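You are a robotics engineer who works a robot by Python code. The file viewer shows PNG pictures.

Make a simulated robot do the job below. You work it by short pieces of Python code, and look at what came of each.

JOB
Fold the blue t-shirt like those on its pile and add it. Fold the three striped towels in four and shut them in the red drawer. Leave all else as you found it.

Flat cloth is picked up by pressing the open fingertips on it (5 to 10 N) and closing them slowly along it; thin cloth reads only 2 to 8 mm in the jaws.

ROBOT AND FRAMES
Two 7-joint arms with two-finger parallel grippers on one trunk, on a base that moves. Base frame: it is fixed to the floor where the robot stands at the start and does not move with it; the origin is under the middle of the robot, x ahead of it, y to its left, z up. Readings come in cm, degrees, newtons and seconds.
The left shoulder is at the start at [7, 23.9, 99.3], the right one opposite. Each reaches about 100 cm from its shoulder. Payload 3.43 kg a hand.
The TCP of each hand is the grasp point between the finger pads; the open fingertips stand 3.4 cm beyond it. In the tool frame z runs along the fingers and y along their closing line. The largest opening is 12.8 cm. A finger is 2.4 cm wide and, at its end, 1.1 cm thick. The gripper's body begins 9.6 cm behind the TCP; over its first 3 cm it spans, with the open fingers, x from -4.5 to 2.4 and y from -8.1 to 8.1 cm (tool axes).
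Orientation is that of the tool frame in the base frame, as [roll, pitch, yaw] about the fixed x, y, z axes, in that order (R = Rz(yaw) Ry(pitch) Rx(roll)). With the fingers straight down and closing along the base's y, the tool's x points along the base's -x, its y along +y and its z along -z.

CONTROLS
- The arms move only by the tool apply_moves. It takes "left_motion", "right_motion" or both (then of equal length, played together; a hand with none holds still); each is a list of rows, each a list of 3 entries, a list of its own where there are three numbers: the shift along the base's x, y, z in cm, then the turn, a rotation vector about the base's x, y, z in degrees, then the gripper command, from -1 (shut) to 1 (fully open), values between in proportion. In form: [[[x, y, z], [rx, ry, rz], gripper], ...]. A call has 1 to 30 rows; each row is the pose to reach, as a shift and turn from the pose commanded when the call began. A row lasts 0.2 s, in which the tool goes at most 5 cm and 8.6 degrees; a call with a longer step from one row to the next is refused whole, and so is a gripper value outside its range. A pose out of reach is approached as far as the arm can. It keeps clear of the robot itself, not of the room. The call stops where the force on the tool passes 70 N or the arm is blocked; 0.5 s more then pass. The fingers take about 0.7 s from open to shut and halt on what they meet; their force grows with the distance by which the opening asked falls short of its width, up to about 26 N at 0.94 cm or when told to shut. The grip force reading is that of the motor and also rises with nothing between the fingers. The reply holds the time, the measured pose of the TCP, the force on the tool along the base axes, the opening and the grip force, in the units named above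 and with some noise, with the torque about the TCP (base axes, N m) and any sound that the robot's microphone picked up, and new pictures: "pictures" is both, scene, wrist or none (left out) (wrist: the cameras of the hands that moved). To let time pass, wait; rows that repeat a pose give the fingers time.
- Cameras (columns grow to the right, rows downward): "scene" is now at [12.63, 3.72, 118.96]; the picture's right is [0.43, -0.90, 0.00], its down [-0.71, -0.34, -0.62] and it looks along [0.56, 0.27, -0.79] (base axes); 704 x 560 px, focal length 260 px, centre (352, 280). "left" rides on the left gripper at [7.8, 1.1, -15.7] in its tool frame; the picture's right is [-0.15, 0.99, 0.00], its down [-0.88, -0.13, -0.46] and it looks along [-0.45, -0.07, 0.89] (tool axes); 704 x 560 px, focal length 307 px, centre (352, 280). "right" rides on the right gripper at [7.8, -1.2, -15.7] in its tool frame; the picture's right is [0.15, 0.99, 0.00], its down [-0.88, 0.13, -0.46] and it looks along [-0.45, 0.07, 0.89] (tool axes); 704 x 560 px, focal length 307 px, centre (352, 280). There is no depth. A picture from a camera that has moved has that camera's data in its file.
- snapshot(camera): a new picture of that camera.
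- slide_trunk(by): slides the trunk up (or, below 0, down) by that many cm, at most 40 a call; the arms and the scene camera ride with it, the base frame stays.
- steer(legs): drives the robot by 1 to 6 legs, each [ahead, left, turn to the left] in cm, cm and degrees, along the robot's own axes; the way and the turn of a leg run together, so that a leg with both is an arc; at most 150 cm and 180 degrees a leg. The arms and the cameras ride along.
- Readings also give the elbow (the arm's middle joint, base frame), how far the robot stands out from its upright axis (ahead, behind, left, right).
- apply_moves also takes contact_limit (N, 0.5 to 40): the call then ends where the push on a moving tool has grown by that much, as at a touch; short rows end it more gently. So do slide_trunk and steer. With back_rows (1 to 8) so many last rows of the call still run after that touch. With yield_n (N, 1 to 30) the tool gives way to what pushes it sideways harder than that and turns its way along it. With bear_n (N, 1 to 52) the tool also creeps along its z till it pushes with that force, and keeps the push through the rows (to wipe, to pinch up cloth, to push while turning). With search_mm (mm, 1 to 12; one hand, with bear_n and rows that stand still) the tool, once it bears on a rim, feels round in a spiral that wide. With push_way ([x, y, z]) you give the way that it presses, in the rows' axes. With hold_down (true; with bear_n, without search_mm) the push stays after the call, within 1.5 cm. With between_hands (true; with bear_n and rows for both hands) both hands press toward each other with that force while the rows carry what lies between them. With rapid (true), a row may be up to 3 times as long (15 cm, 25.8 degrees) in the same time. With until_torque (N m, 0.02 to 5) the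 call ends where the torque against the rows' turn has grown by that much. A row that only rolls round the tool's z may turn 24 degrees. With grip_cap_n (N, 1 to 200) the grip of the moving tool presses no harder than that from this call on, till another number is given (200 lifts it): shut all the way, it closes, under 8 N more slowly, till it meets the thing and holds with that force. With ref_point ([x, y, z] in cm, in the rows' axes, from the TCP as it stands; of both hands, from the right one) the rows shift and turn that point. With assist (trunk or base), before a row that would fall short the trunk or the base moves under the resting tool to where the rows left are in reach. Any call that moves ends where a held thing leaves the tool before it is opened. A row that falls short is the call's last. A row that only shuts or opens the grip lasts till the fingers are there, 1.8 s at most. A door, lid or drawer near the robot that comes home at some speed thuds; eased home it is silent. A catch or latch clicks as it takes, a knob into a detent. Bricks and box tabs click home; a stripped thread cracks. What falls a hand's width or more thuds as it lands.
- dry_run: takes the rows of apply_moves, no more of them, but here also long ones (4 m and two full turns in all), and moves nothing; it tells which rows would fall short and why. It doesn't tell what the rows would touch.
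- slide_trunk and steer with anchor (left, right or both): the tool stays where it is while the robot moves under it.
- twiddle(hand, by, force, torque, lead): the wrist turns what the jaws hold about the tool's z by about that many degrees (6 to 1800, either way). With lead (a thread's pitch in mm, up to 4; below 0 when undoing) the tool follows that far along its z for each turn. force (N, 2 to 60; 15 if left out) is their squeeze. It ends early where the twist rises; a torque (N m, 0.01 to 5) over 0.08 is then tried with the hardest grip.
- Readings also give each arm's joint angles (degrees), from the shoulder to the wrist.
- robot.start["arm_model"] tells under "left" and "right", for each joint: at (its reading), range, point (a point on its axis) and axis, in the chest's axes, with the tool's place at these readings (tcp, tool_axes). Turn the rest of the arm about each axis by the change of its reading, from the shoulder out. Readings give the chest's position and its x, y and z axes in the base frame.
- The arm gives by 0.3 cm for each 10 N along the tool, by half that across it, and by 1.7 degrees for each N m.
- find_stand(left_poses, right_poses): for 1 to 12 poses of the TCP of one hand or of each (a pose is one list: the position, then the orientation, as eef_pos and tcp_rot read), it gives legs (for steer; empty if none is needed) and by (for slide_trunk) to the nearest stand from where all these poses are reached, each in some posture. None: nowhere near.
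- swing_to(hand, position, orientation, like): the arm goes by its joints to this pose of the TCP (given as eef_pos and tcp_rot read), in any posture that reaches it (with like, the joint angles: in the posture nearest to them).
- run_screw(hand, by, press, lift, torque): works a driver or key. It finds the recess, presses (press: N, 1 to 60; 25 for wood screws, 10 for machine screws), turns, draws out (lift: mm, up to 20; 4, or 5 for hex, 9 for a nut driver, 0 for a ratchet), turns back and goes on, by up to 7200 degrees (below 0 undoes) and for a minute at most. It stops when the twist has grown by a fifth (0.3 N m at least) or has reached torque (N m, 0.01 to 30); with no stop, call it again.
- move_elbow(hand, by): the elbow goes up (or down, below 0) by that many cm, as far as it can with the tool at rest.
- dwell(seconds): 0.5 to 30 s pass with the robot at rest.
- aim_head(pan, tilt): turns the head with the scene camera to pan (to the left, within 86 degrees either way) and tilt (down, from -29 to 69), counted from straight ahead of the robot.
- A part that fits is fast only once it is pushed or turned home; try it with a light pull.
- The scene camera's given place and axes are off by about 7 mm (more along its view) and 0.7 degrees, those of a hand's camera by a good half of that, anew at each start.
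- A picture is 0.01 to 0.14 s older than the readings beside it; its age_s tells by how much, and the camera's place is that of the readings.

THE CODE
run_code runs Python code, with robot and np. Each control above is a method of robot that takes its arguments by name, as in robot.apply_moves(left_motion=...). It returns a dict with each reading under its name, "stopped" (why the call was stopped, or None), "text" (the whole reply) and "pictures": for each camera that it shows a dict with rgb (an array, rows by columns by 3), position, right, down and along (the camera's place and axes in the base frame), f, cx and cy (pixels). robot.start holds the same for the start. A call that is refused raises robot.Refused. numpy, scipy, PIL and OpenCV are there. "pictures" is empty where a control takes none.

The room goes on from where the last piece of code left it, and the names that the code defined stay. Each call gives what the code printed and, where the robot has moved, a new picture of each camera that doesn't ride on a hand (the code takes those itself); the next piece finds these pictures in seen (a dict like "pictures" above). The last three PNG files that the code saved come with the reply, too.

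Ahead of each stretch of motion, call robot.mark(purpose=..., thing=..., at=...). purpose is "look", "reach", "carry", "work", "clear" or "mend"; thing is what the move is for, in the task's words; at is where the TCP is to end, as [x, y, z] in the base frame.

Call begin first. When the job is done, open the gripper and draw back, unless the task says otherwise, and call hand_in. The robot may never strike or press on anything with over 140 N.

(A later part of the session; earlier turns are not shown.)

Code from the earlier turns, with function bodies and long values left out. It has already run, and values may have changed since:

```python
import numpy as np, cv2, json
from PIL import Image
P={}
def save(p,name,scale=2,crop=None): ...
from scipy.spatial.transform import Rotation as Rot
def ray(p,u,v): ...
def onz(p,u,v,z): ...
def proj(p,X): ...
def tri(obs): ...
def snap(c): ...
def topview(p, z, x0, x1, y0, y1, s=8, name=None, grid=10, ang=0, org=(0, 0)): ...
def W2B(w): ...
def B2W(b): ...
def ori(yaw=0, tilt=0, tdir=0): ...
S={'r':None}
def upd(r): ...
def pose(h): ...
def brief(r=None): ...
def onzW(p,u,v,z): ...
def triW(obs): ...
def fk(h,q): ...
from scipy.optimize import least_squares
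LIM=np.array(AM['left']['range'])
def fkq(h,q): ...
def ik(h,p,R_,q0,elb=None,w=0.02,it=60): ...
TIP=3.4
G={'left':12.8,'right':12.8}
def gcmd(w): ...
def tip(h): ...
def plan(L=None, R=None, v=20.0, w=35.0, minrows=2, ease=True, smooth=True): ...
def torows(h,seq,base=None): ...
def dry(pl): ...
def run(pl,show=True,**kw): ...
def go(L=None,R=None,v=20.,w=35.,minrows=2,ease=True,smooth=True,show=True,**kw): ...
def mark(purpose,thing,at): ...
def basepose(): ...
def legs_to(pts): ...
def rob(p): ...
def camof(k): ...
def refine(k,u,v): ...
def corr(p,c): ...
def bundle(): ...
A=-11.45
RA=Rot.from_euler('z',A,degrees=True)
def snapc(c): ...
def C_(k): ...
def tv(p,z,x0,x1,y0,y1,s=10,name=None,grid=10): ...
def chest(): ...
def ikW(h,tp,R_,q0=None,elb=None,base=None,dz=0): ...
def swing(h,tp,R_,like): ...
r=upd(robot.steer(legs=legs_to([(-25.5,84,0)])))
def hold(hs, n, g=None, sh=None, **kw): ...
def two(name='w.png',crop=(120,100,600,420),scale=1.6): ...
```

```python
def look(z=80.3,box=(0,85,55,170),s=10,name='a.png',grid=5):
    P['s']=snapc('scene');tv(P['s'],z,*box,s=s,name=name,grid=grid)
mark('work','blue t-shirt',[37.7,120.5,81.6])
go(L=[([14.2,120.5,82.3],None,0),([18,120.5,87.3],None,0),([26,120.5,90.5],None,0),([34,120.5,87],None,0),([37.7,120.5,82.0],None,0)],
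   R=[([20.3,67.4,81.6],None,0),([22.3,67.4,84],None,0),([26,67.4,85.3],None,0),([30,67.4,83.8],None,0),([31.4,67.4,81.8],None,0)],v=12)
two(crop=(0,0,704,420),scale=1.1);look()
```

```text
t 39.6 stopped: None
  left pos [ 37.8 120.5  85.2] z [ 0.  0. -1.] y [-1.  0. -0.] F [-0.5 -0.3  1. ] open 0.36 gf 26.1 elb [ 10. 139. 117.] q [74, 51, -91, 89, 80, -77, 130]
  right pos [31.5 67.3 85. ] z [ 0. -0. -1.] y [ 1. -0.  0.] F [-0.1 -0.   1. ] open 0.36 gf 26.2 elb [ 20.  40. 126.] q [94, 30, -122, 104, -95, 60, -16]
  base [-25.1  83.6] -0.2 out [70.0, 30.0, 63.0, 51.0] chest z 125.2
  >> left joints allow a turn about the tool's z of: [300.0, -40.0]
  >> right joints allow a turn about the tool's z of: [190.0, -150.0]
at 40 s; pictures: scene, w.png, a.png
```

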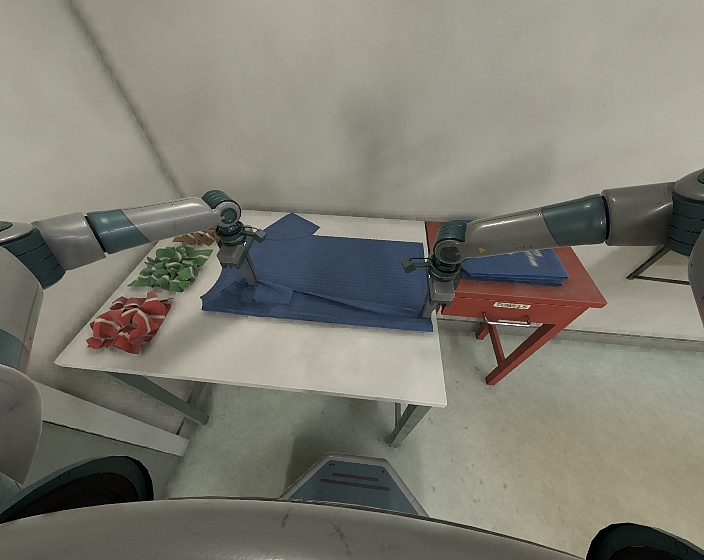

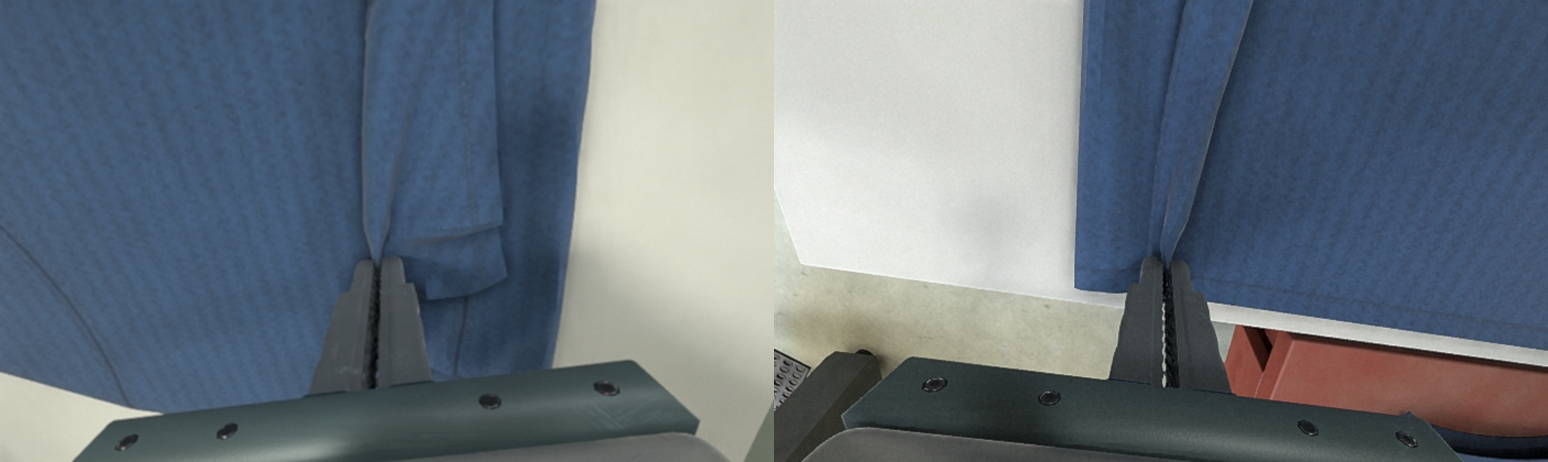

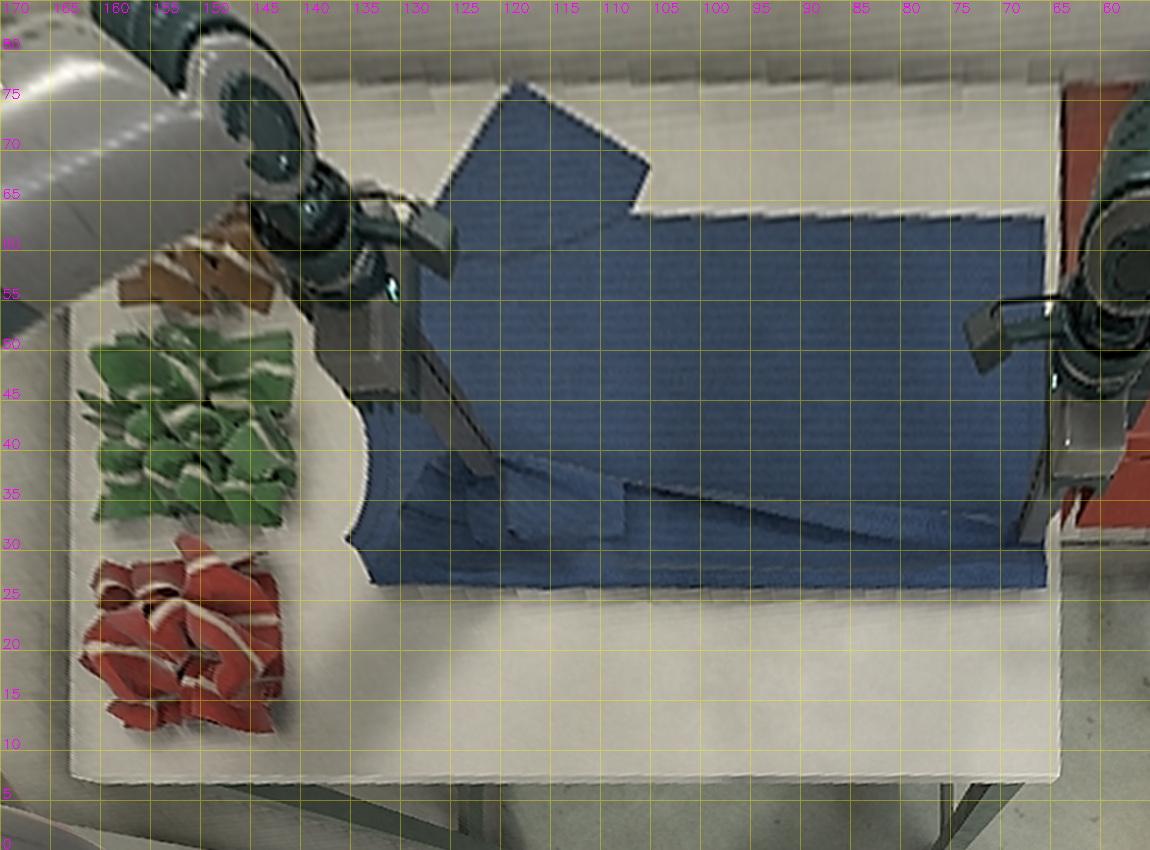

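```python
mark('clear','blue t-shirt',[42,120.5,90])
go(L=[([39,120.5,82.2],None,4.5),([42,120.5,90],None,5)],R=[([32.8,67.4,82],None,4.5),([37,67.4,90],None,5)],v=14)
two(crop=(0,0,704,420),scale=1.1);look()
```

```text
t 41.7 stopped: None
  left pos [ 42.  120.5  93.4] z [ 0.01  0.   -1.  ] y [-1.    0.   -0.01] F [-0.3 -0.3 -0.5] open 4.86 gf 0.0 elb [ 12. 137. 121.] q [80, 48, -87, 84, 84, -84, 126]
  right pos [37.  67.4 93.3] z [-0. -0. -1.] y [ 1. -0. -0.] F [ 0.  -0.1  0. ] open 4.92 gf 0.0 elb [ 20.  41. 130.] q [99, 29, -118, 96, -84, 66, -26]
  base [-25.1  83.6] -0.2 out [74.0, 30.0, 61.0, 51.0] chest z 125.63
  >> left joints allow a turn about the tool's z of: [290.0, -40.0]
  >> right joints allow a turn about the tool's z of: [200.0, -140.0]
at 42 s; pictures: scene, w.png, a.png
```

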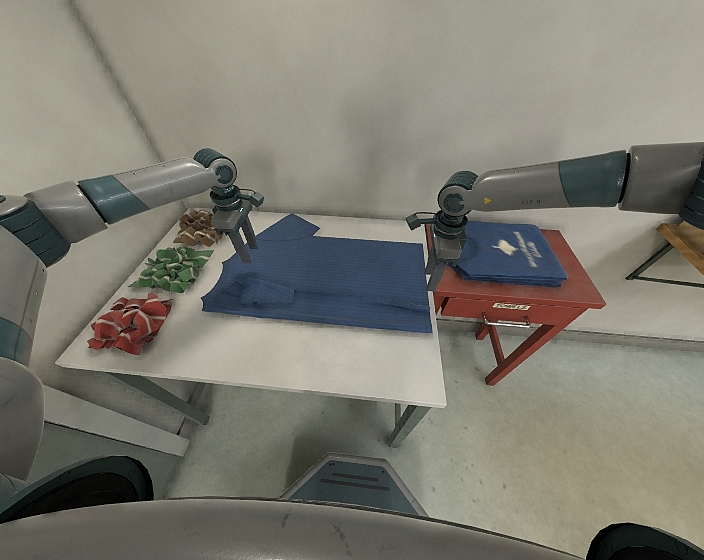

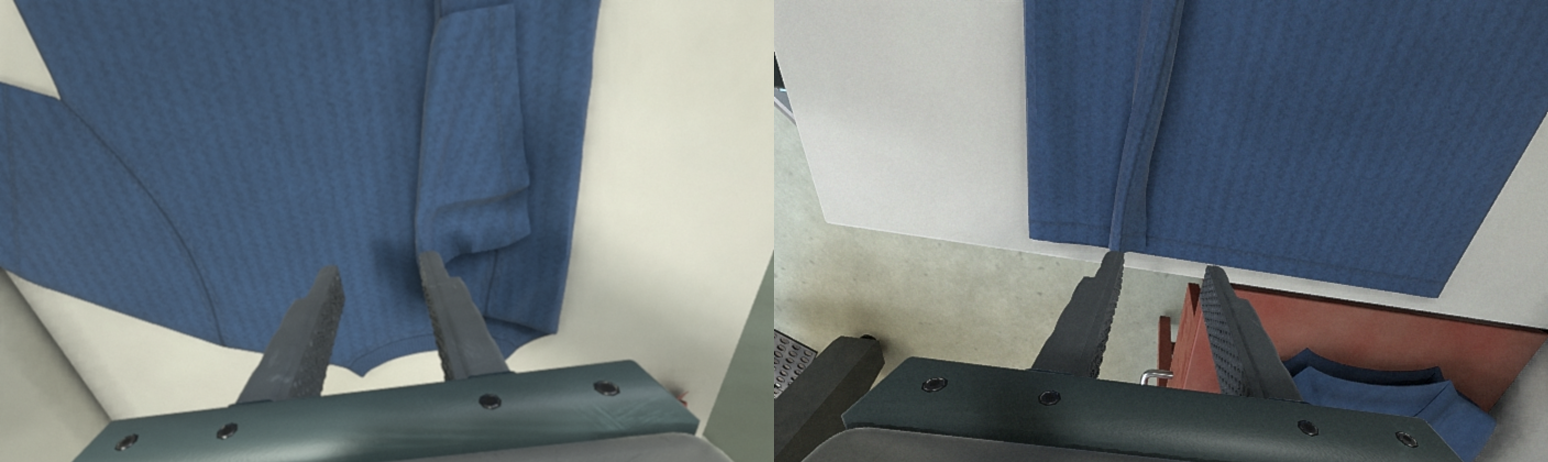

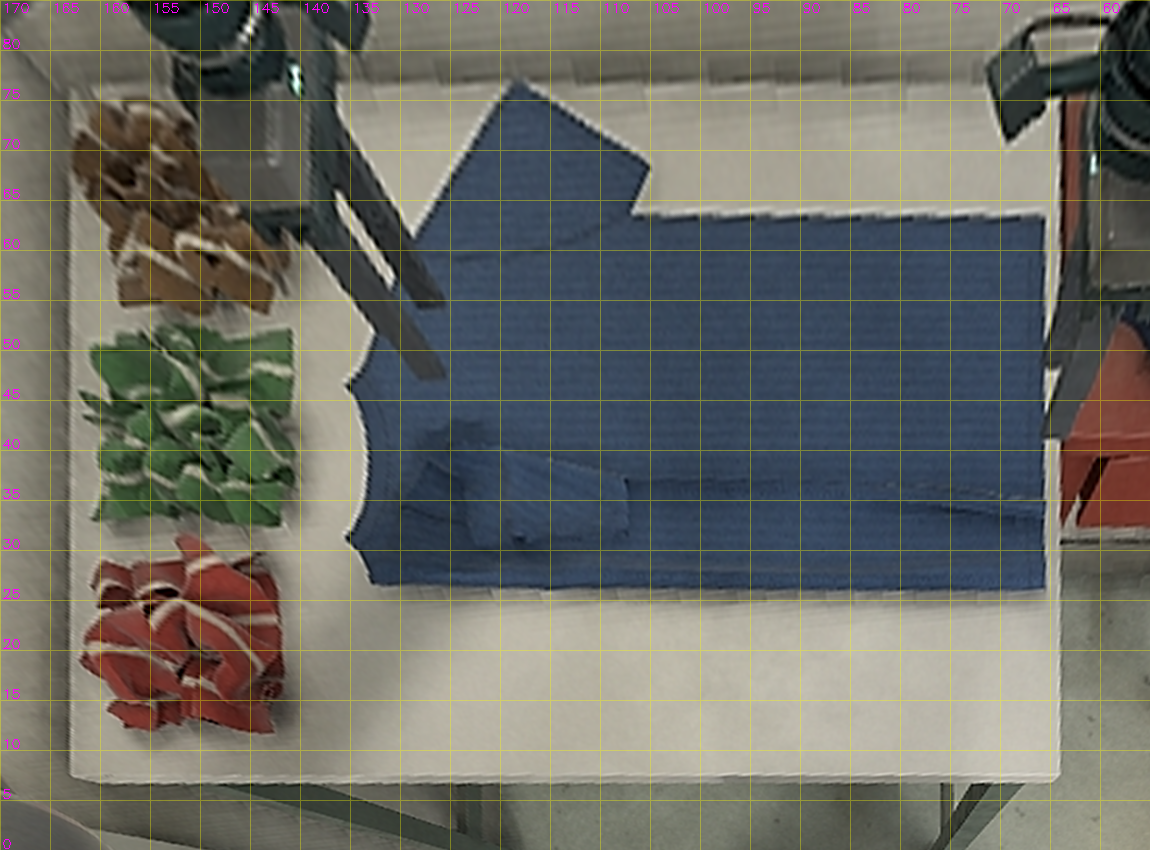

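```python
s4=C_('s4');print('leg R foot',onzW(s4,411,446,0),onzW(s4,415,450,0),onzW(s4,421,447,0),'leg L',onzW(s4,222,431,0),onzW(s4,228,428,0))
print('leg',triW([(C_('s0'),247,385),(C_('s3'),257,425),(C_('r1'),506,97),(C_('l1'),390,90)]))
print('door frame',onzW(s4,203,463,0),onzW(s4,208,447,0),'wall foot',onzW(s4,100,487,0),onzW(s4,205,440,0))
print('base front',triW([(s4,326,453),(C_('l2'),437,153)]))
for z in (20,25,30):
    print(z,'col',onzW(C_('r2'),176,63,z),onzW(C_('r2'),115,52,z),onzW(C_('l2'),526,62,z),'base',onzW(C_('r2'),257,141,z),onzW(C_('r2'),162,126,z),onzW(C_('l2'),456,139,z),onzW(s4,326,453,z),onzW(s4,388,459,z))
a=tv(P['l'],80.4,15,70,95,140,s=13,grid=5);b=tv(P['r'],80.4,15,70,55,100,s=13,grid=5)
Image.fromarray(np.hstack([a,b])).save('b.png')
tv(s4,0,-40,90,40,180,s=7,name='a.png')
```

```text
leg R foot [11.3 68.9  0. ] [ 9.8 67.1  0. ] [11.3 64.2  0. ] leg L [  9.5 160.5   0. ] [ 11.  158.1   0. ]
leg (array([11.8, 66.6, -5.7]), [0.87, 1.36, 0.83, 1.53])
door frame [ -3.7 163.9   0. ] [  2.5 164.4   0. ] wall foot [-15.8 204.7   0. ] [  5.2 167.1   0. ]
base front (array([ -0.6, 111.5,  57.5]), [8.38, 8.38])
20 col [-33.1  83.   20. ] [-48.1  83.3  20. ] [-32.9 106.6  20. ] base [-12.6  67.4  20. ] [-38.7  67.6  20. ] [-14.9 121.8  20. ] [  2.8 106.7  20. ] [ 3.  81.8 20. ]
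25 col [-30.6  82.6  25. ] [-44.9  82.8  25. ] [-30.4 106.9  25. ] base [-11.2  67.8  25. ] [-36.  68.  25.] [-13.4 121.3  25. ] [  2.2 106.2  25. ] [ 2.4 82.4 25. ]
30 col [-28.2  82.2  30. ] [-41.6  82.4  30. ] [-27.9 107.3  30. ] base [-9.8 68.2 30. ] [-33.2  68.4  30. ] [-11.8 120.8  30. ] [  1.7 105.7  30. ] [ 1.8 82.9 30. ]
at 42 s; pictures: b.png, a.png
```

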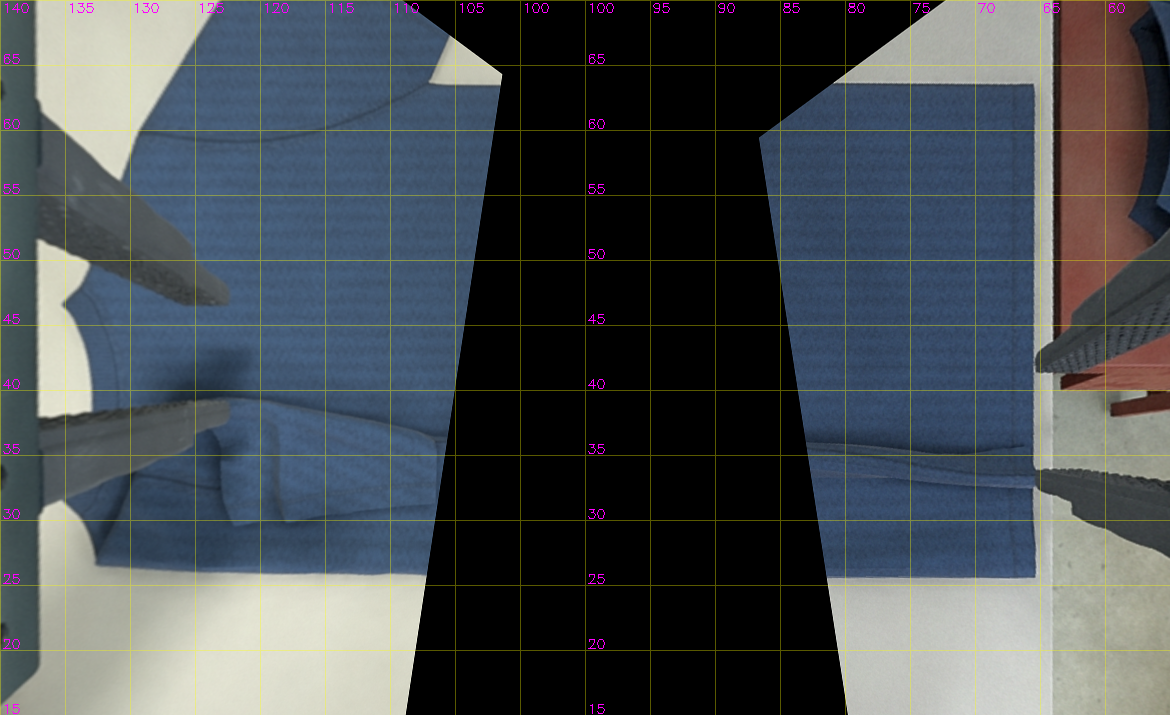

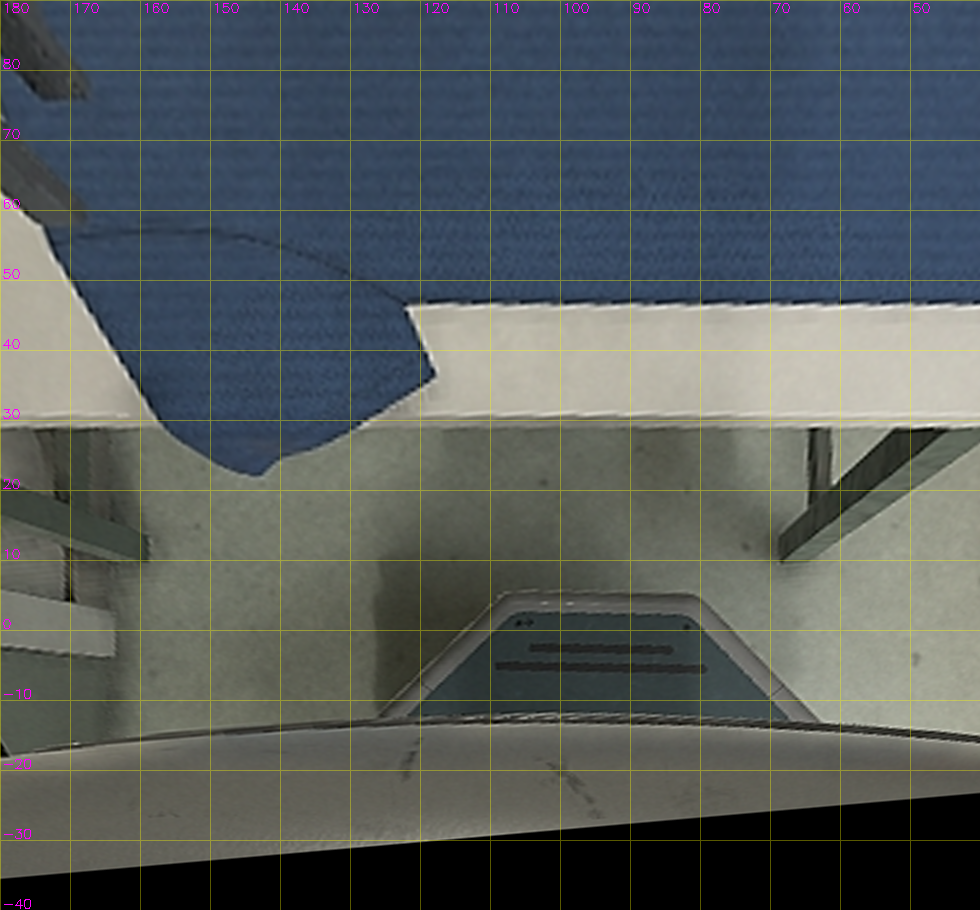

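```python
mark('reach','blue t-shirt',[68.5,120,80.3])
r=upd(robot.steer(legs=legs_to([(-20,96.5,0),(-10.5,97,0)])));brief()
pl=plan(L=[([66,122,87],ori(90),4.5),([68.5,120,84],None,4.5),([68.5,120,80.9],None,4.5)],R=[([58,70,87],ori(-90),4.),([60.9,67.4,84],None,4.),([60.9,67.4,80.9],None,4.)],v=15)
dry(pl)
```

```text
t 44.6 stopped: None
  left pos [ 56.5 133.6  93.4] z [ 0.01  0.   -1.  ] y [-1.    0.   -0.01] F [-0.1 -0.1  0.5] open 4.86 gf 0.0 elb [ 27. 150. 121.] q [80, 48, -87, 84, 84, -85, 126]
  right pos [51.6 80.5 93.4] z [-0.   -0.01 -1.  ] y [ 1. -0.  0.] F [-0.3 -0.2  0.1] open 4.92 gf 0.0 elb [ 35.  54. 130.] q [99, 29, -118, 96, -84, 67, -26]
  base [-10.9  96.6] -0.2 out [74.0, 30.0, 61.0, 51.0] chest z 125.63
DRY 10 every row is in reach
at 45 s; pictures: scene
```

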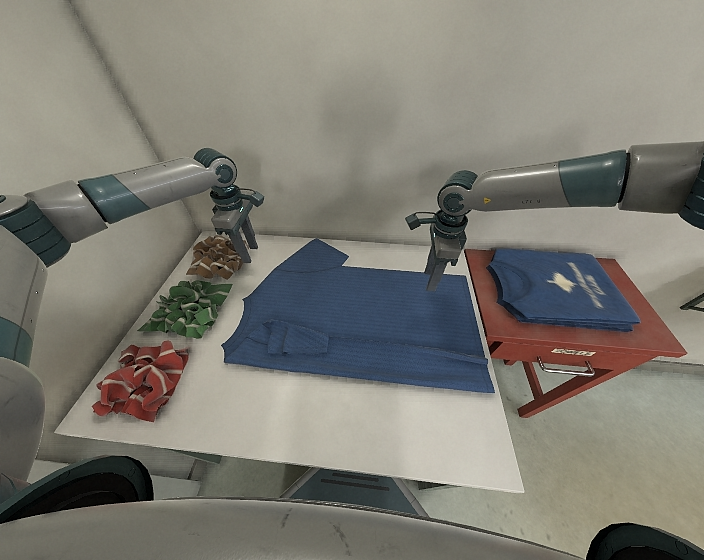

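```python
def pinch(hs,sh=None,n=9,N=7):
    hold(hs,4,bear_n=N)
    print('touch',{h:tip(h).round(2).tolist() for h in hs},{h:S['r'][h+'_force'] for h in hs})
    m={}
    for h in hs:
        d=np.zeros(3) if sh is None or h not in sh else W2B(sh[h]);g0=G[h]
        m[h+'_motion']=[[(d*min(1,(i+1)/n)).round(3).tolist(),[0,0,0],gcmd(g0*max(0,1-(i+1)/n))] for i in range(n+1)];G[h]=0
    return upd(robot.apply_moves(**m,bear_n=N))
r=run(pl,show=False)
if not r['stopped']:
    mark('work','blue t-shirt',[66.5,120,80.3])
    pinch(['left','right'],sh={'left':[-2,0,0],'right':[-1.7,0,0]})
brief();two()
```

```text
touch {'left': [68.58, 120.0, 80.26], 'right': [60.89, 67.41, 80.31]} {'left': [0.7, -0.7, 7.4], 'right': [-0.7, -1.2, 7.8]}
t 51.7 stopped: None
  left pos [ 66.7 120.   83.7] z [ 0.01 -0.   -1.  ] y [-1.    0.   -0.01] F [2.1 0.2 6.7] open 0.36 gf 25.4 elb [ 36. 133. 115.] q [74, 21, -86, 50, 80, -78, 119]
  right pos [59.3 67.4 83.7] z [ 0.01  0.   -1.  ] y [ 1.   -0.    0.01] F [2.3 0.5 8.1] open 0.45 gf 26.1 elb [ 33.  51. 123.] q [88, 34, -118, 74, -83, 62, -51]
  base [-10.9  96.6] -0.2 out [84.0, 30.0, 44.0, 54.0] chest z 125.75
  >> left joints allow a turn about the tool's z of: [290.0, -50.0]
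  >> right joints allow a turn about the tool's z of: [230.0, -120.0]
at 52 s; pictures: scene, w.png
```

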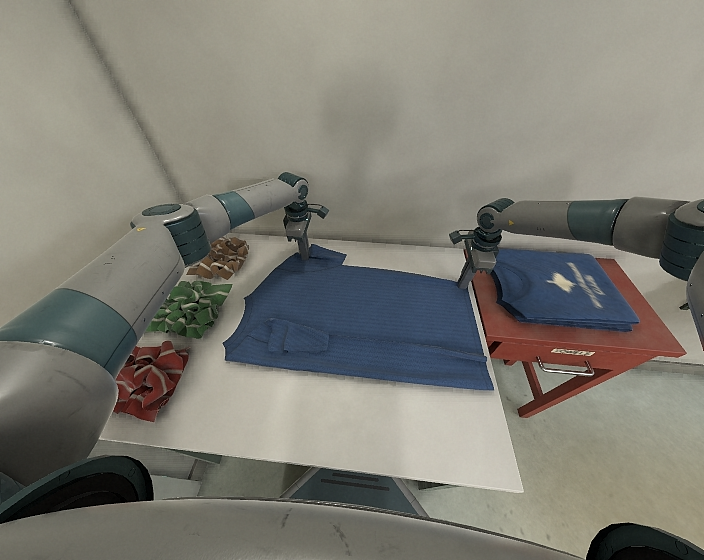

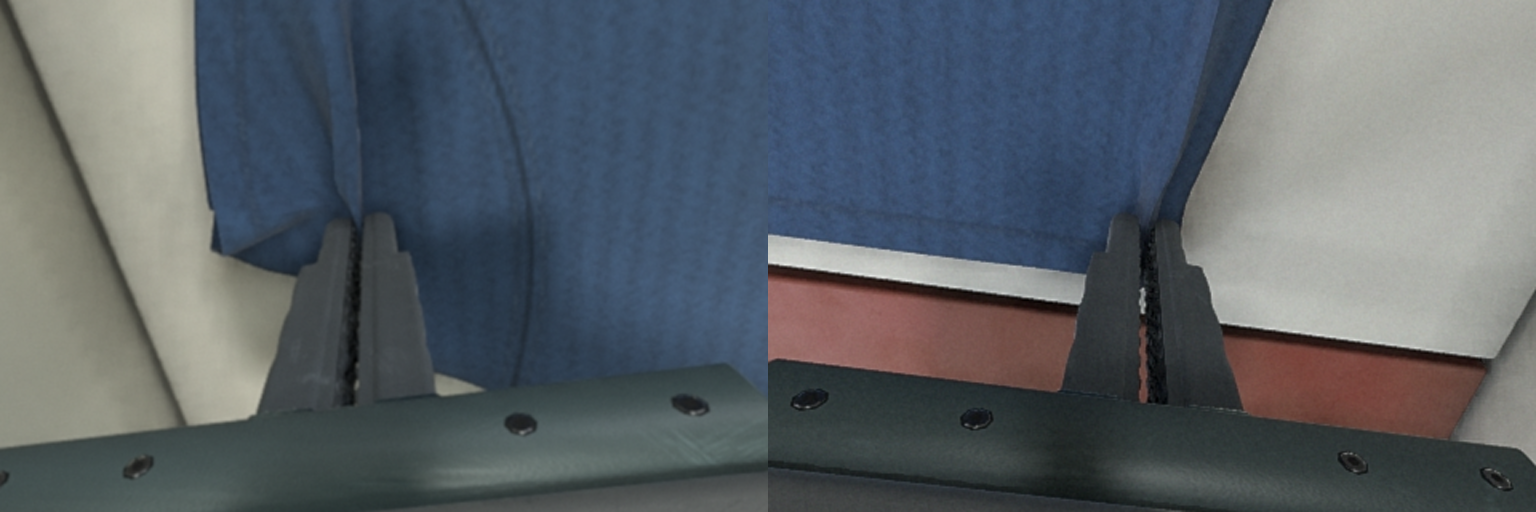

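```python
mark('work','blue t-shirt',[41,120,82.5])
go(L=[([66,120,82.3],ori(90,0),0),([62,120,87.8],ori(90,5),0),([53.6,120,91],ori(90,11),0),([45,120,87.5],ori(90,17),0),([41.2,120,82.8],ori(90,20),0)],
   R=[([59,67.4,81.6],ori(-90,2),0),([57,67.4,84],ori(-90,10),0),([53.5,67.4,85.3],ori(-90,20),0),([49.7,67.4,83.8],ori(-90,30),0),([48.3,67.4,82.1],ori(-90,38),0)],v=12)
two(crop=(0,0,704,420),scale=1.1);look()
```

```text
t 56.2 stopped: None
  left pos [ 39.9 120.   85.5] z [ 0.34  0.   -0.94] y [-0.94 -0.   -0.34] F [-0.3 -0.1  1.5] open 0.36 gf 25.4 elb [ 22. 152. 112.] q [61, 52, -87, 129, 44, -82, 170]
  right pos [46.  67.4 84.5] z [ 0.61  0.   -0.79] y [ 0.79 -0.    0.61] F [ 0.2 -3.2 -2.1] open 0.42 gf 26.0 elb [ 22.  39. 119.] q [80, 55, -118, 125, -161, 62, 7]
  base [-10.9  96.6] -0.2 out [60.0, 30.0, 62.0, 66.0] chest z 125.7
  >> left joints allow a turn about the tool's z of: [360.0, -50.0]
  >> right joints allow a turn about the tool's z of: [230.0, -190.0]
at 56 s; pictures: scene, w.png, a.png
```

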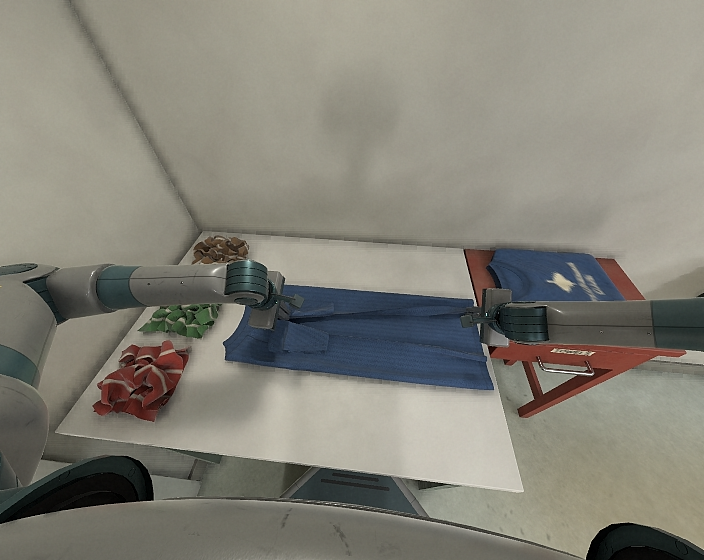

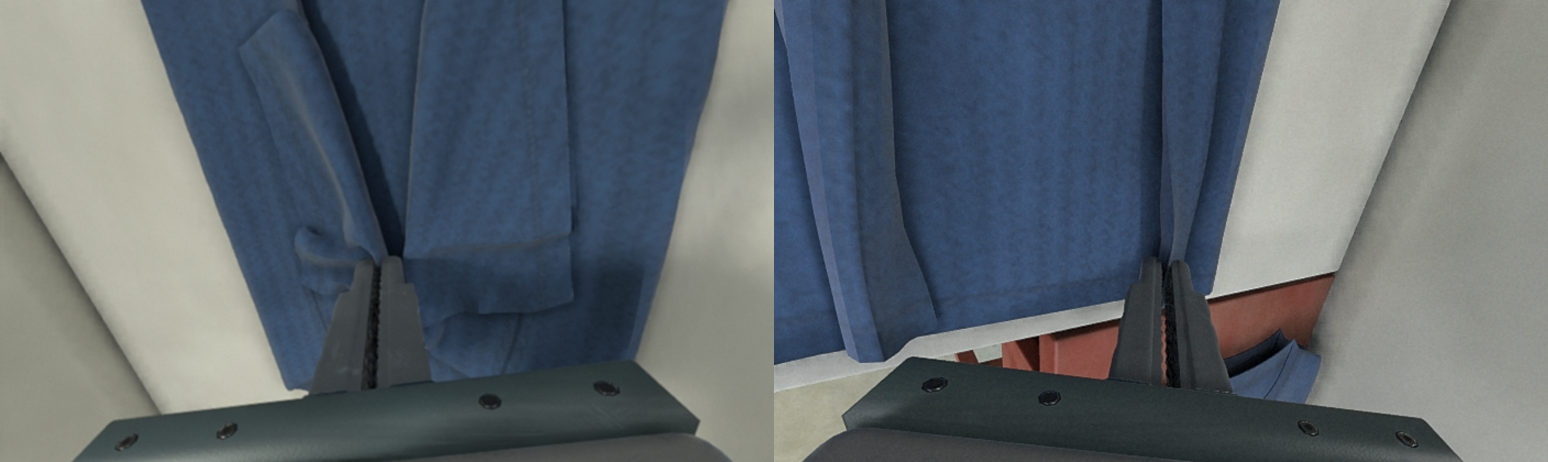

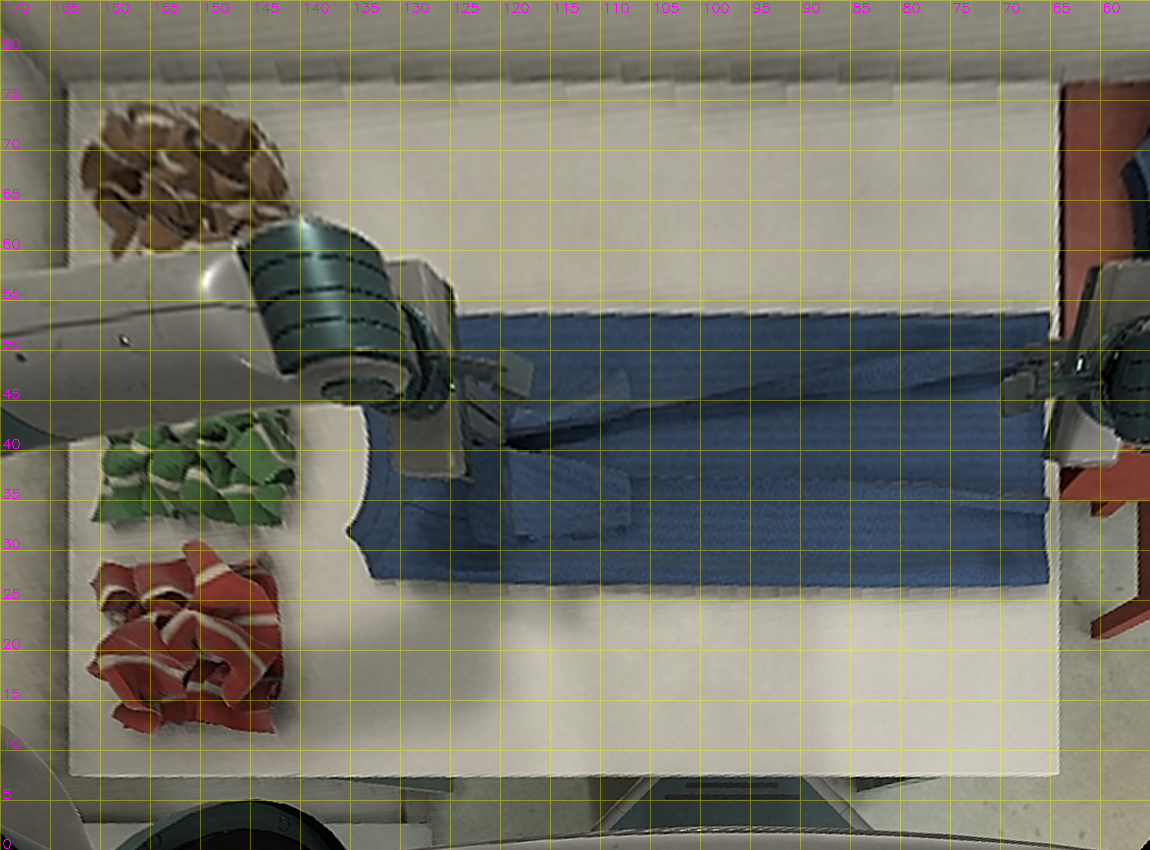

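```python
mark('clear','blue t-shirt',[42,118,91])
go(L=[([40.6,120,83.3],None,3.5),([41,118,91],ori(75,12),4)],R=[([47.0,67.4,82.6],None,3.2),([42,67.4,91],ori(-90,22),4)],v=14)
two(crop=(0,0,704,420),scale=1.1);look()
```

```text
t 59.0 stopped: None
  left pos [ 40.3 118.   94.3] z [ 0.21  0.   -0.98] y [-0.95  0.26 -0.2 ] F [-0.8 -0.5  0.1] open 3.96 gf 0.1 elb [ 25. 150. 116.] q [70, 48, -80, 129, 65, -92, 153]
  right pos [40.9 67.4 94.1] z [ 0.37 -0.01 -0.93] y [0.93 0.   0.37] F [ 0.1 -1.6 -1.3] open 4.11 gf 0.1 elb [ 21.  38. 127.] q [97, 59, -118, 134, -126, 68, -6]
  base [-10.9  96.6] -0.2 out [56.0, 30.0, 61.0, 67.0] chest z 125.65
  >> left joints allow a turn about the tool's z of: [340.0, -20.0]
  >> right joints allow a turn about the tool's z of: [190.0, -180.0]
at 59 s; pictures: scene, w.png, a.png
```

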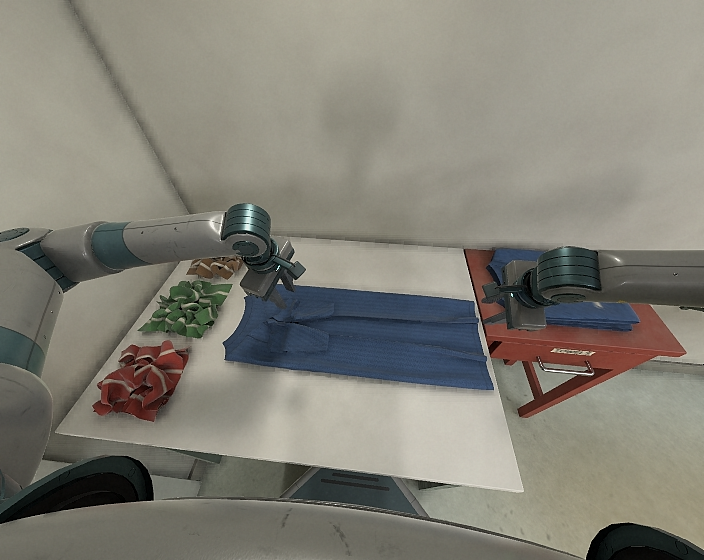

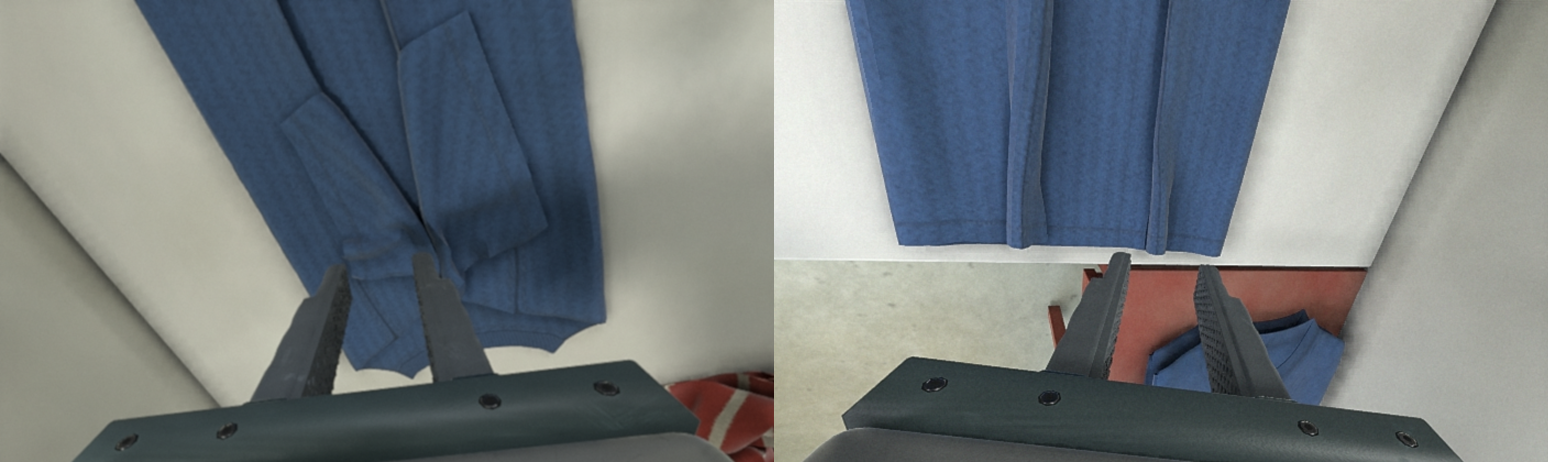

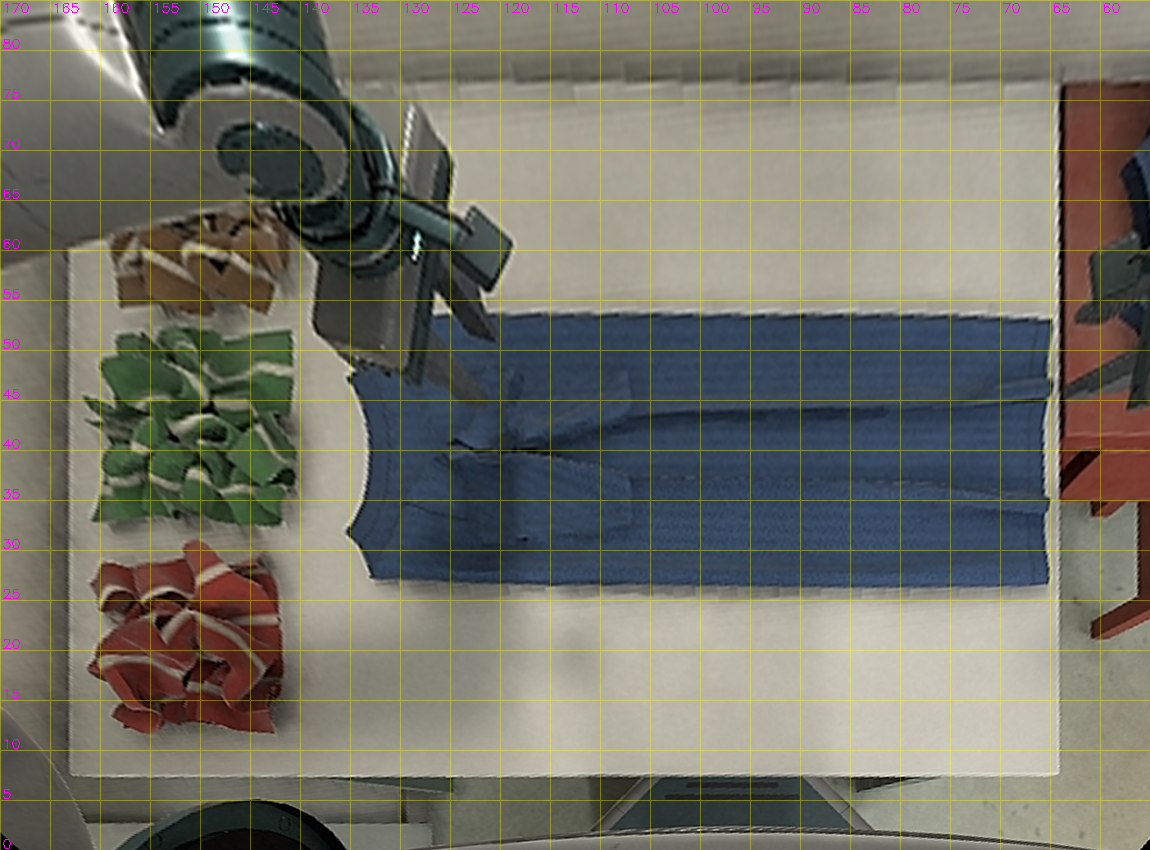

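```python
def P6(tp,R_): return W2B(np.array(tp,float)-R_.apply([0,0,TIP])).tolist()+(RA*R_).as_euler('xyz',degrees=True).tolist()
o=ori(0)
r=robot.find_stand(left_poses=[P6([51.2,68.5,80.5],o),P6([51.2,100,98],o),P6([51.2,130,83],o)],right_poses=[P6([28.4,68.5,80.5],o),P6([28.4,100,98],o),P6([28.4,130,83],o)])
print(r['text'])
tv(P['r'],80.5,20,60,58,98,s=20,grid=5,name='b.png')
for t in (0,12,20):
    o=ori(0,t)
    pl=plan(L=[([51,90,92],ori(20,t),4),([51.2,68.5,85],o,4),([51.2,68.5,81],o,4),([51.2,100,98],ori(0,t/2),4),([51.2,130,83],ori(0),4)],R=[([30,66,92],ori(-20,t),4),([28.4,68.5,85],o,4),([28.4,68.5,81],o,4),([28.4,100,98],ori(0,t/2),4),([28.4,130,83],ori(0),4)])
    dry(pl)
```

```text
legs: None
by: None
DRY 41 left hand would fall short: row 13, 14, 15, 16 (row 13: joint 2 at its end (1 is at the shoulder); short by 1.9 cm and 2.0 degrees; another posture of the arm reaches the last pose; with assist the robot looks for a place from which the rows are in reach)
right hand would fall short: row 29, 30 (row 29: joint 2 at its end (1 is at the shoulder); short by 3.8 cm and 0.0 degrees; no clear posture reaches the last pose from here; it does with the base 7.1 cm ahead and 7.1 to the left; it does with the tool turned by [17.0, -25.0, 0.0] degrees about the base axes; with assist the robot looks for a place from which the rows are in reach)
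DRY 40 left hand would fall short: row 14, 15, 16 (row 14: joint 2 at its end (1 is at the shoulder); short by 0.4 cm and 0.0 degrees; another posture of the arm reaches the last pose; with assist the robot looks for a place from which the rows are in reach)
right hand would fall short: row 7, 8, 9, 10, 11, 12, 13, 14, 17, 18, 19, 29, 30 (row 7: joint 4 at its end (1 is at the shoulder); short by 0.6 cm and 3.0 degrees; no clear posture reaches the last pose from here; it does with the base 7.1 cm ahead and 7.1 to the left; it does with the tool turned by [17.0, -25.0, 0.0] degrees about the base axes; with assist the robot looks for a place from which the rows are in reach)
DRY 40 left hand would fall short: row 15 (row 15: the arm would meet the robot's body; short by 1.5 cm and 0.0 degrees; another posture of the arm reaches the last pose; with assist the robot looks for a place from which the rows are in reach)
right hand would fall short: row 6, 7, 8, 9, 10, 11, 12, 13, 14, 15, 16, 17, 18, 19, 20, 21, 22, 23, 29, 30 (row 6: joint 4 at its end (1 is at the shoulder); short by 2.3 cm and 12.0 degrees; no clear posture reaches the last pose from here; it does with the base 7.1 cm ahead and 7.1 to the left; it does with the tool turned by [17.0, -25.0, 0.0] degrees about the base axes; with assist the robot looks for a place from which the rows are in reach)
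at 59 s; pictures: scene, b.png
```

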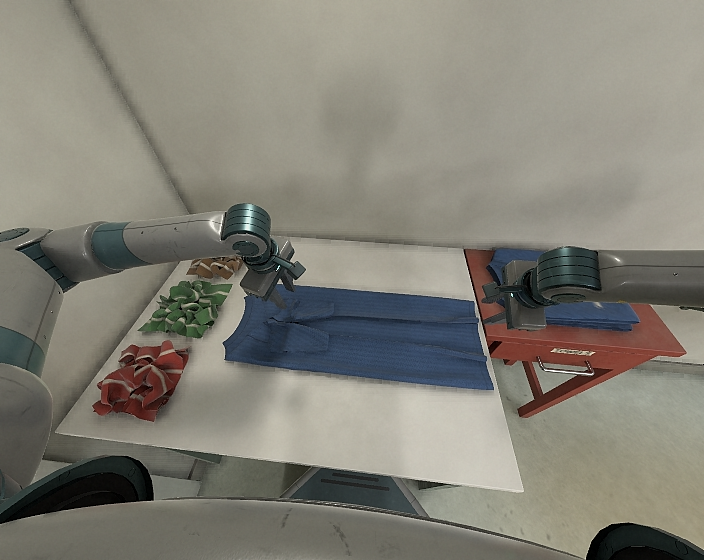

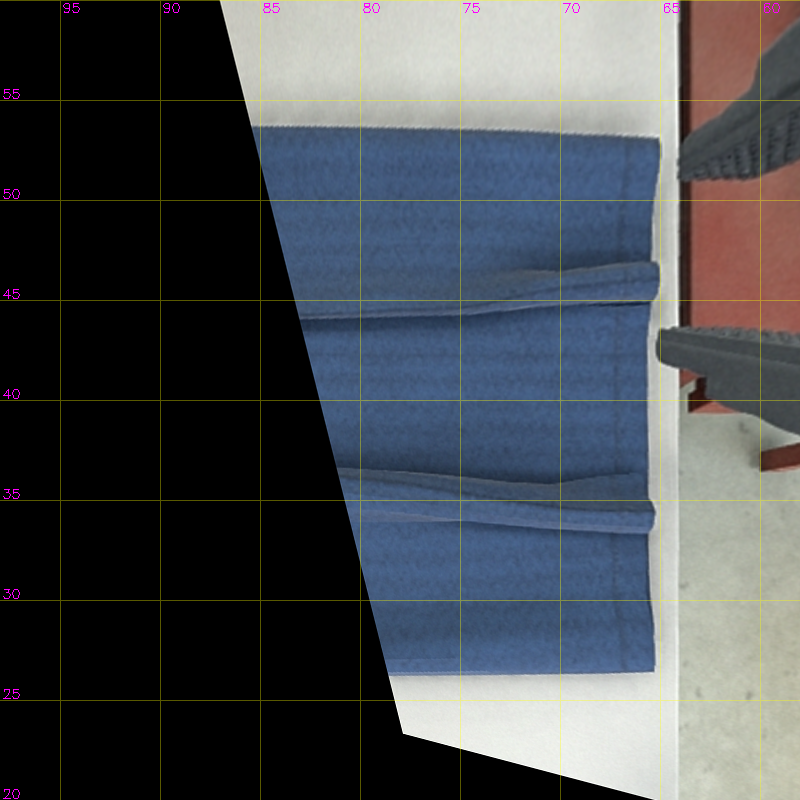

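```python
def chestat(base=None,dz=0):
    c,M=chest()
    if base is not None:
        M0=Rot.from_euler('z',basepose()[1]+A,degrees=True).as_matrix();Mn=Rot.from_euler('z',base[2]+A,degrees=True).as_matrix()
        b0=W2B([*basepose()[0],0]);c=W2B([base[0],base[1],0])+Mn@M0.T@(c-b0);M=Mn@M0.T@M
    return c+[0,0,dz],M
def ikb(h,tp,R_,base=None,dz=0,q0=None,wq=.02,marg=2):
    c,M=chestat(base,dz)
    p=M.T@(W2B(np.array(tp,float)-R_.apply([0,0,TIP]))-c);Rm=M.T@(RA*R_).as_matrix()
    q0=np.clip(np.array(S['r'][h+'_joint angles'] if q0 is None else q0,float),LIM[:,0]+marg+.01,LIM[:,1]-marg-.01)
    def f(q):
        x,R2,_,_=fkq(h,q);return np.r_[p-x,20*Rot.from_matrix(Rm@R2.T).as_rotvec(),wq*.1*(q-q0)]
    s=least_squares(f,q0,bounds=(LIM[:,0]+marg,LIM[:,1]-marg));x,R2,pts,_=fkq(h,s.x)
    return s.x,np.linalg.norm(f(s.x)[:6]),B2W(pts@M.T+c)
qL=[75,30,-85,70,80,-80,30];qR=[85,20,-100,100,-90,70,-120]
for b in [(-23,64,0),(-23,68,0),(-23,72,0)]:
    for h,tp,q0 in (('left',[51.2,68.5,80.5],qL),('right',[28.4,68.5,80.5],qR)):
        q,e,pts=ikb(h,tp,ori(0),b,q0=q0);print(b,h,q.round(0),round(e,2),pts[3].round(0))
for b in [(-23,102,0),(-23,106,0),(-23,110,0),(-23,114,0)]:
    for h,tp,q0 in (('left',[51.2,131,83],qL),('right',[28.4,131,83],qR)):
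        q,e,pts=ikb(h,tp,ori(0),b,q0=q0);print(b,h,q.round(0),round(e,2),pts[3].round(0))
```

```text
(-23, 64, 0) left [ 74.   6. -87.  50.  77. -80.  44.] 0.0 [ 25.  89. 114.]
(-23, 64, 0) right [  80.    9. -106.   98. -103.   74.  -88.] 0.0 [ 26.  36. 117.]
(-23, 68, 0) left [ 74.   1. -87.  45.  77. -80.  44.] 0.0 [ 25.  89. 114.]
(-23, 68, 0) right [  80.   14. -106.  102. -104.   74.  -89.] 0.0 [ 26.  36. 117.]
(-23, 72, 0) left [ 74.  -5. -87.  37.  77. -80.  43.] 0.0 [ 25.  89. 114.]
(-23, 72, 0) right [  80.   20. -106.  105. -105.   74.  -91.] 0.0 [ 25.  36. 118.]
(-23, 102, 0) left [ 75.  31. -85.  62.  80. -81.  31.] 0.0 [ 21. 145. 116.]
(-23, 102, 0) right [  70.  -21.  -90.   61. -110.   85.  -97.] 1.17 [ 21.  96. 113.]
(-23, 106, 0) left [ 75.  28. -86.  63.  80. -81.  35.] 0.0 [ 22. 147. 116.]
(-23, 106, 0) right [  80.  -19. -104.   66.  -94.   76.  -94.] 0.0 [ 23.  99. 118.]
(-23, 110, 0) left [ 75.  25. -86.  63.  79. -82.  38.] 0.0 [ 23. 149. 116.]
(-23, 110, 0) right [  81.  -13. -105.   74.  -95.   76.  -91.] 0.0 [ 25.  99. 119.]
(-23, 114, 0) left [ 75.  21. -86.  62.  79. -82.  41.] 0.0 [ 24. 150. 115.]
(-23, 114, 0) right [  82.   -7. -105.   82.  -96.   76.  -89.] 0.0 [ 26.  98. 119.]
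at 59 s; pictures: none, as the robot has not moved
```

```python
mark('reach','blue t-shirt',[51.2,68.5,80.6])
r=upd(robot.steer(legs=legs_to([(-23.5,89,0),(-23.5,68,0)])));brief()
pl=plan(L=[([46,80,90],ori(25,4),4.5),([51.2,68.5,85],ori(0),4.5),([51.2,68.5,81.7],None,4.5)],R=[([28.6,58,90],ori(-30,6),4.5),([28.4,68.5,85],ori(0),4.5),([28.4,68.5,81.7],None,4.5)],v=16,w=38)
dry(pl)
```

```text
t 62.1 stopped: None
  left pos [27.6 89.6 94.4] z [ 0.21  0.   -0.98] y [-0.95  0.25 -0.2 ] F [-0.9 -0.8 -0.3] open 3.96 gf 0.2 elb [ 12. 122. 116.] q [70, 48, -80, 129, 65, -92, 153]
  right pos [28.5 39.  94. ] z [ 0.37 -0.   -0.93] y [0.93 0.01 0.37] F [ 0.2 -1.7 -0.9] open 4.11 gf 0.0 elb [  9.   9. 127.] q [97, 59, -118, 134, -126, 68, -6]
  base [-23.6  67.6] 0.6 out [56.0, 30.0, 61.0, 67.0] chest z 125.65
DRY 16 every row is in reach
at 62 s; pictures: scene
```

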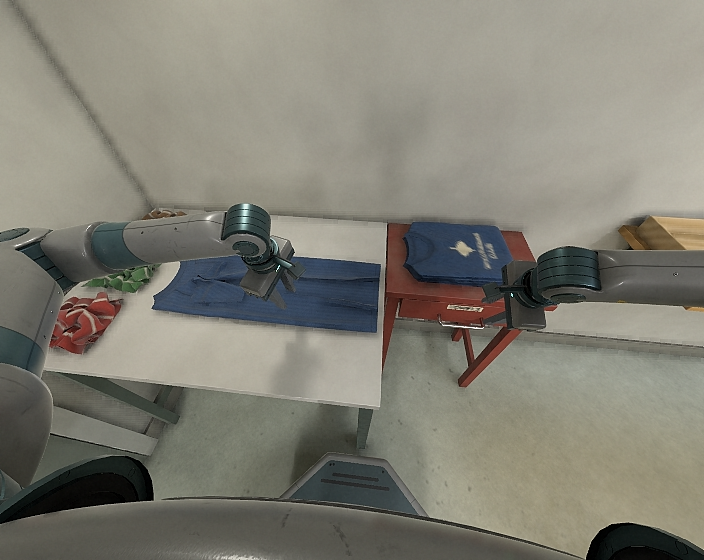

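```python
r=run(pl,show=False)
two('b.png')
if not r['stopped']:
    mark('work','blue t-shirt',[51.2,70.5,80.5])
    pinch(['left','right'],sh={'left':[0,2,0],'right':[0,2,0]},N=8)
brief();two()
```

```text
touch {'left': [51.28, 68.58, 80.81], 'right': [28.39, 68.65, 80.69]} {'left': [-0.3, 0.0, 2.7], 'right': [-0.1, -0.3, 1.3]}
t 70.0 stopped: None
  left pos [51.3 70.4 83.9] z [ 0. -0. -1.] y [-0.  1. -0.] F [-0.7 -2.8  6.8] open 0.66 gf 2.8 elb [ 25.  91. 114.] q [74, 3, -87, 46, 77, -80, 44]
  right pos [28.3 70.6 83.9] z [ 0. -0. -1.] y [-0.  1. -0.] F [-0.8 -2.7  8. ] open 0.63 gf 4.3 elb [ 27.  41. 124.] q [89, 8, -118, 100, -96, 63, -86]
  base [-23.6  67.6] 0.6 out [80.0, 30.0, 31.0, 34.0] chest z 125.58
  >> left joints allow a turn about the tool's z of: [210.0, -130.0]
  >> right joints allow a turn about the tool's z of: [260.0, -80.0]
at 70 s; pictures: scene, b.png, w.png
```

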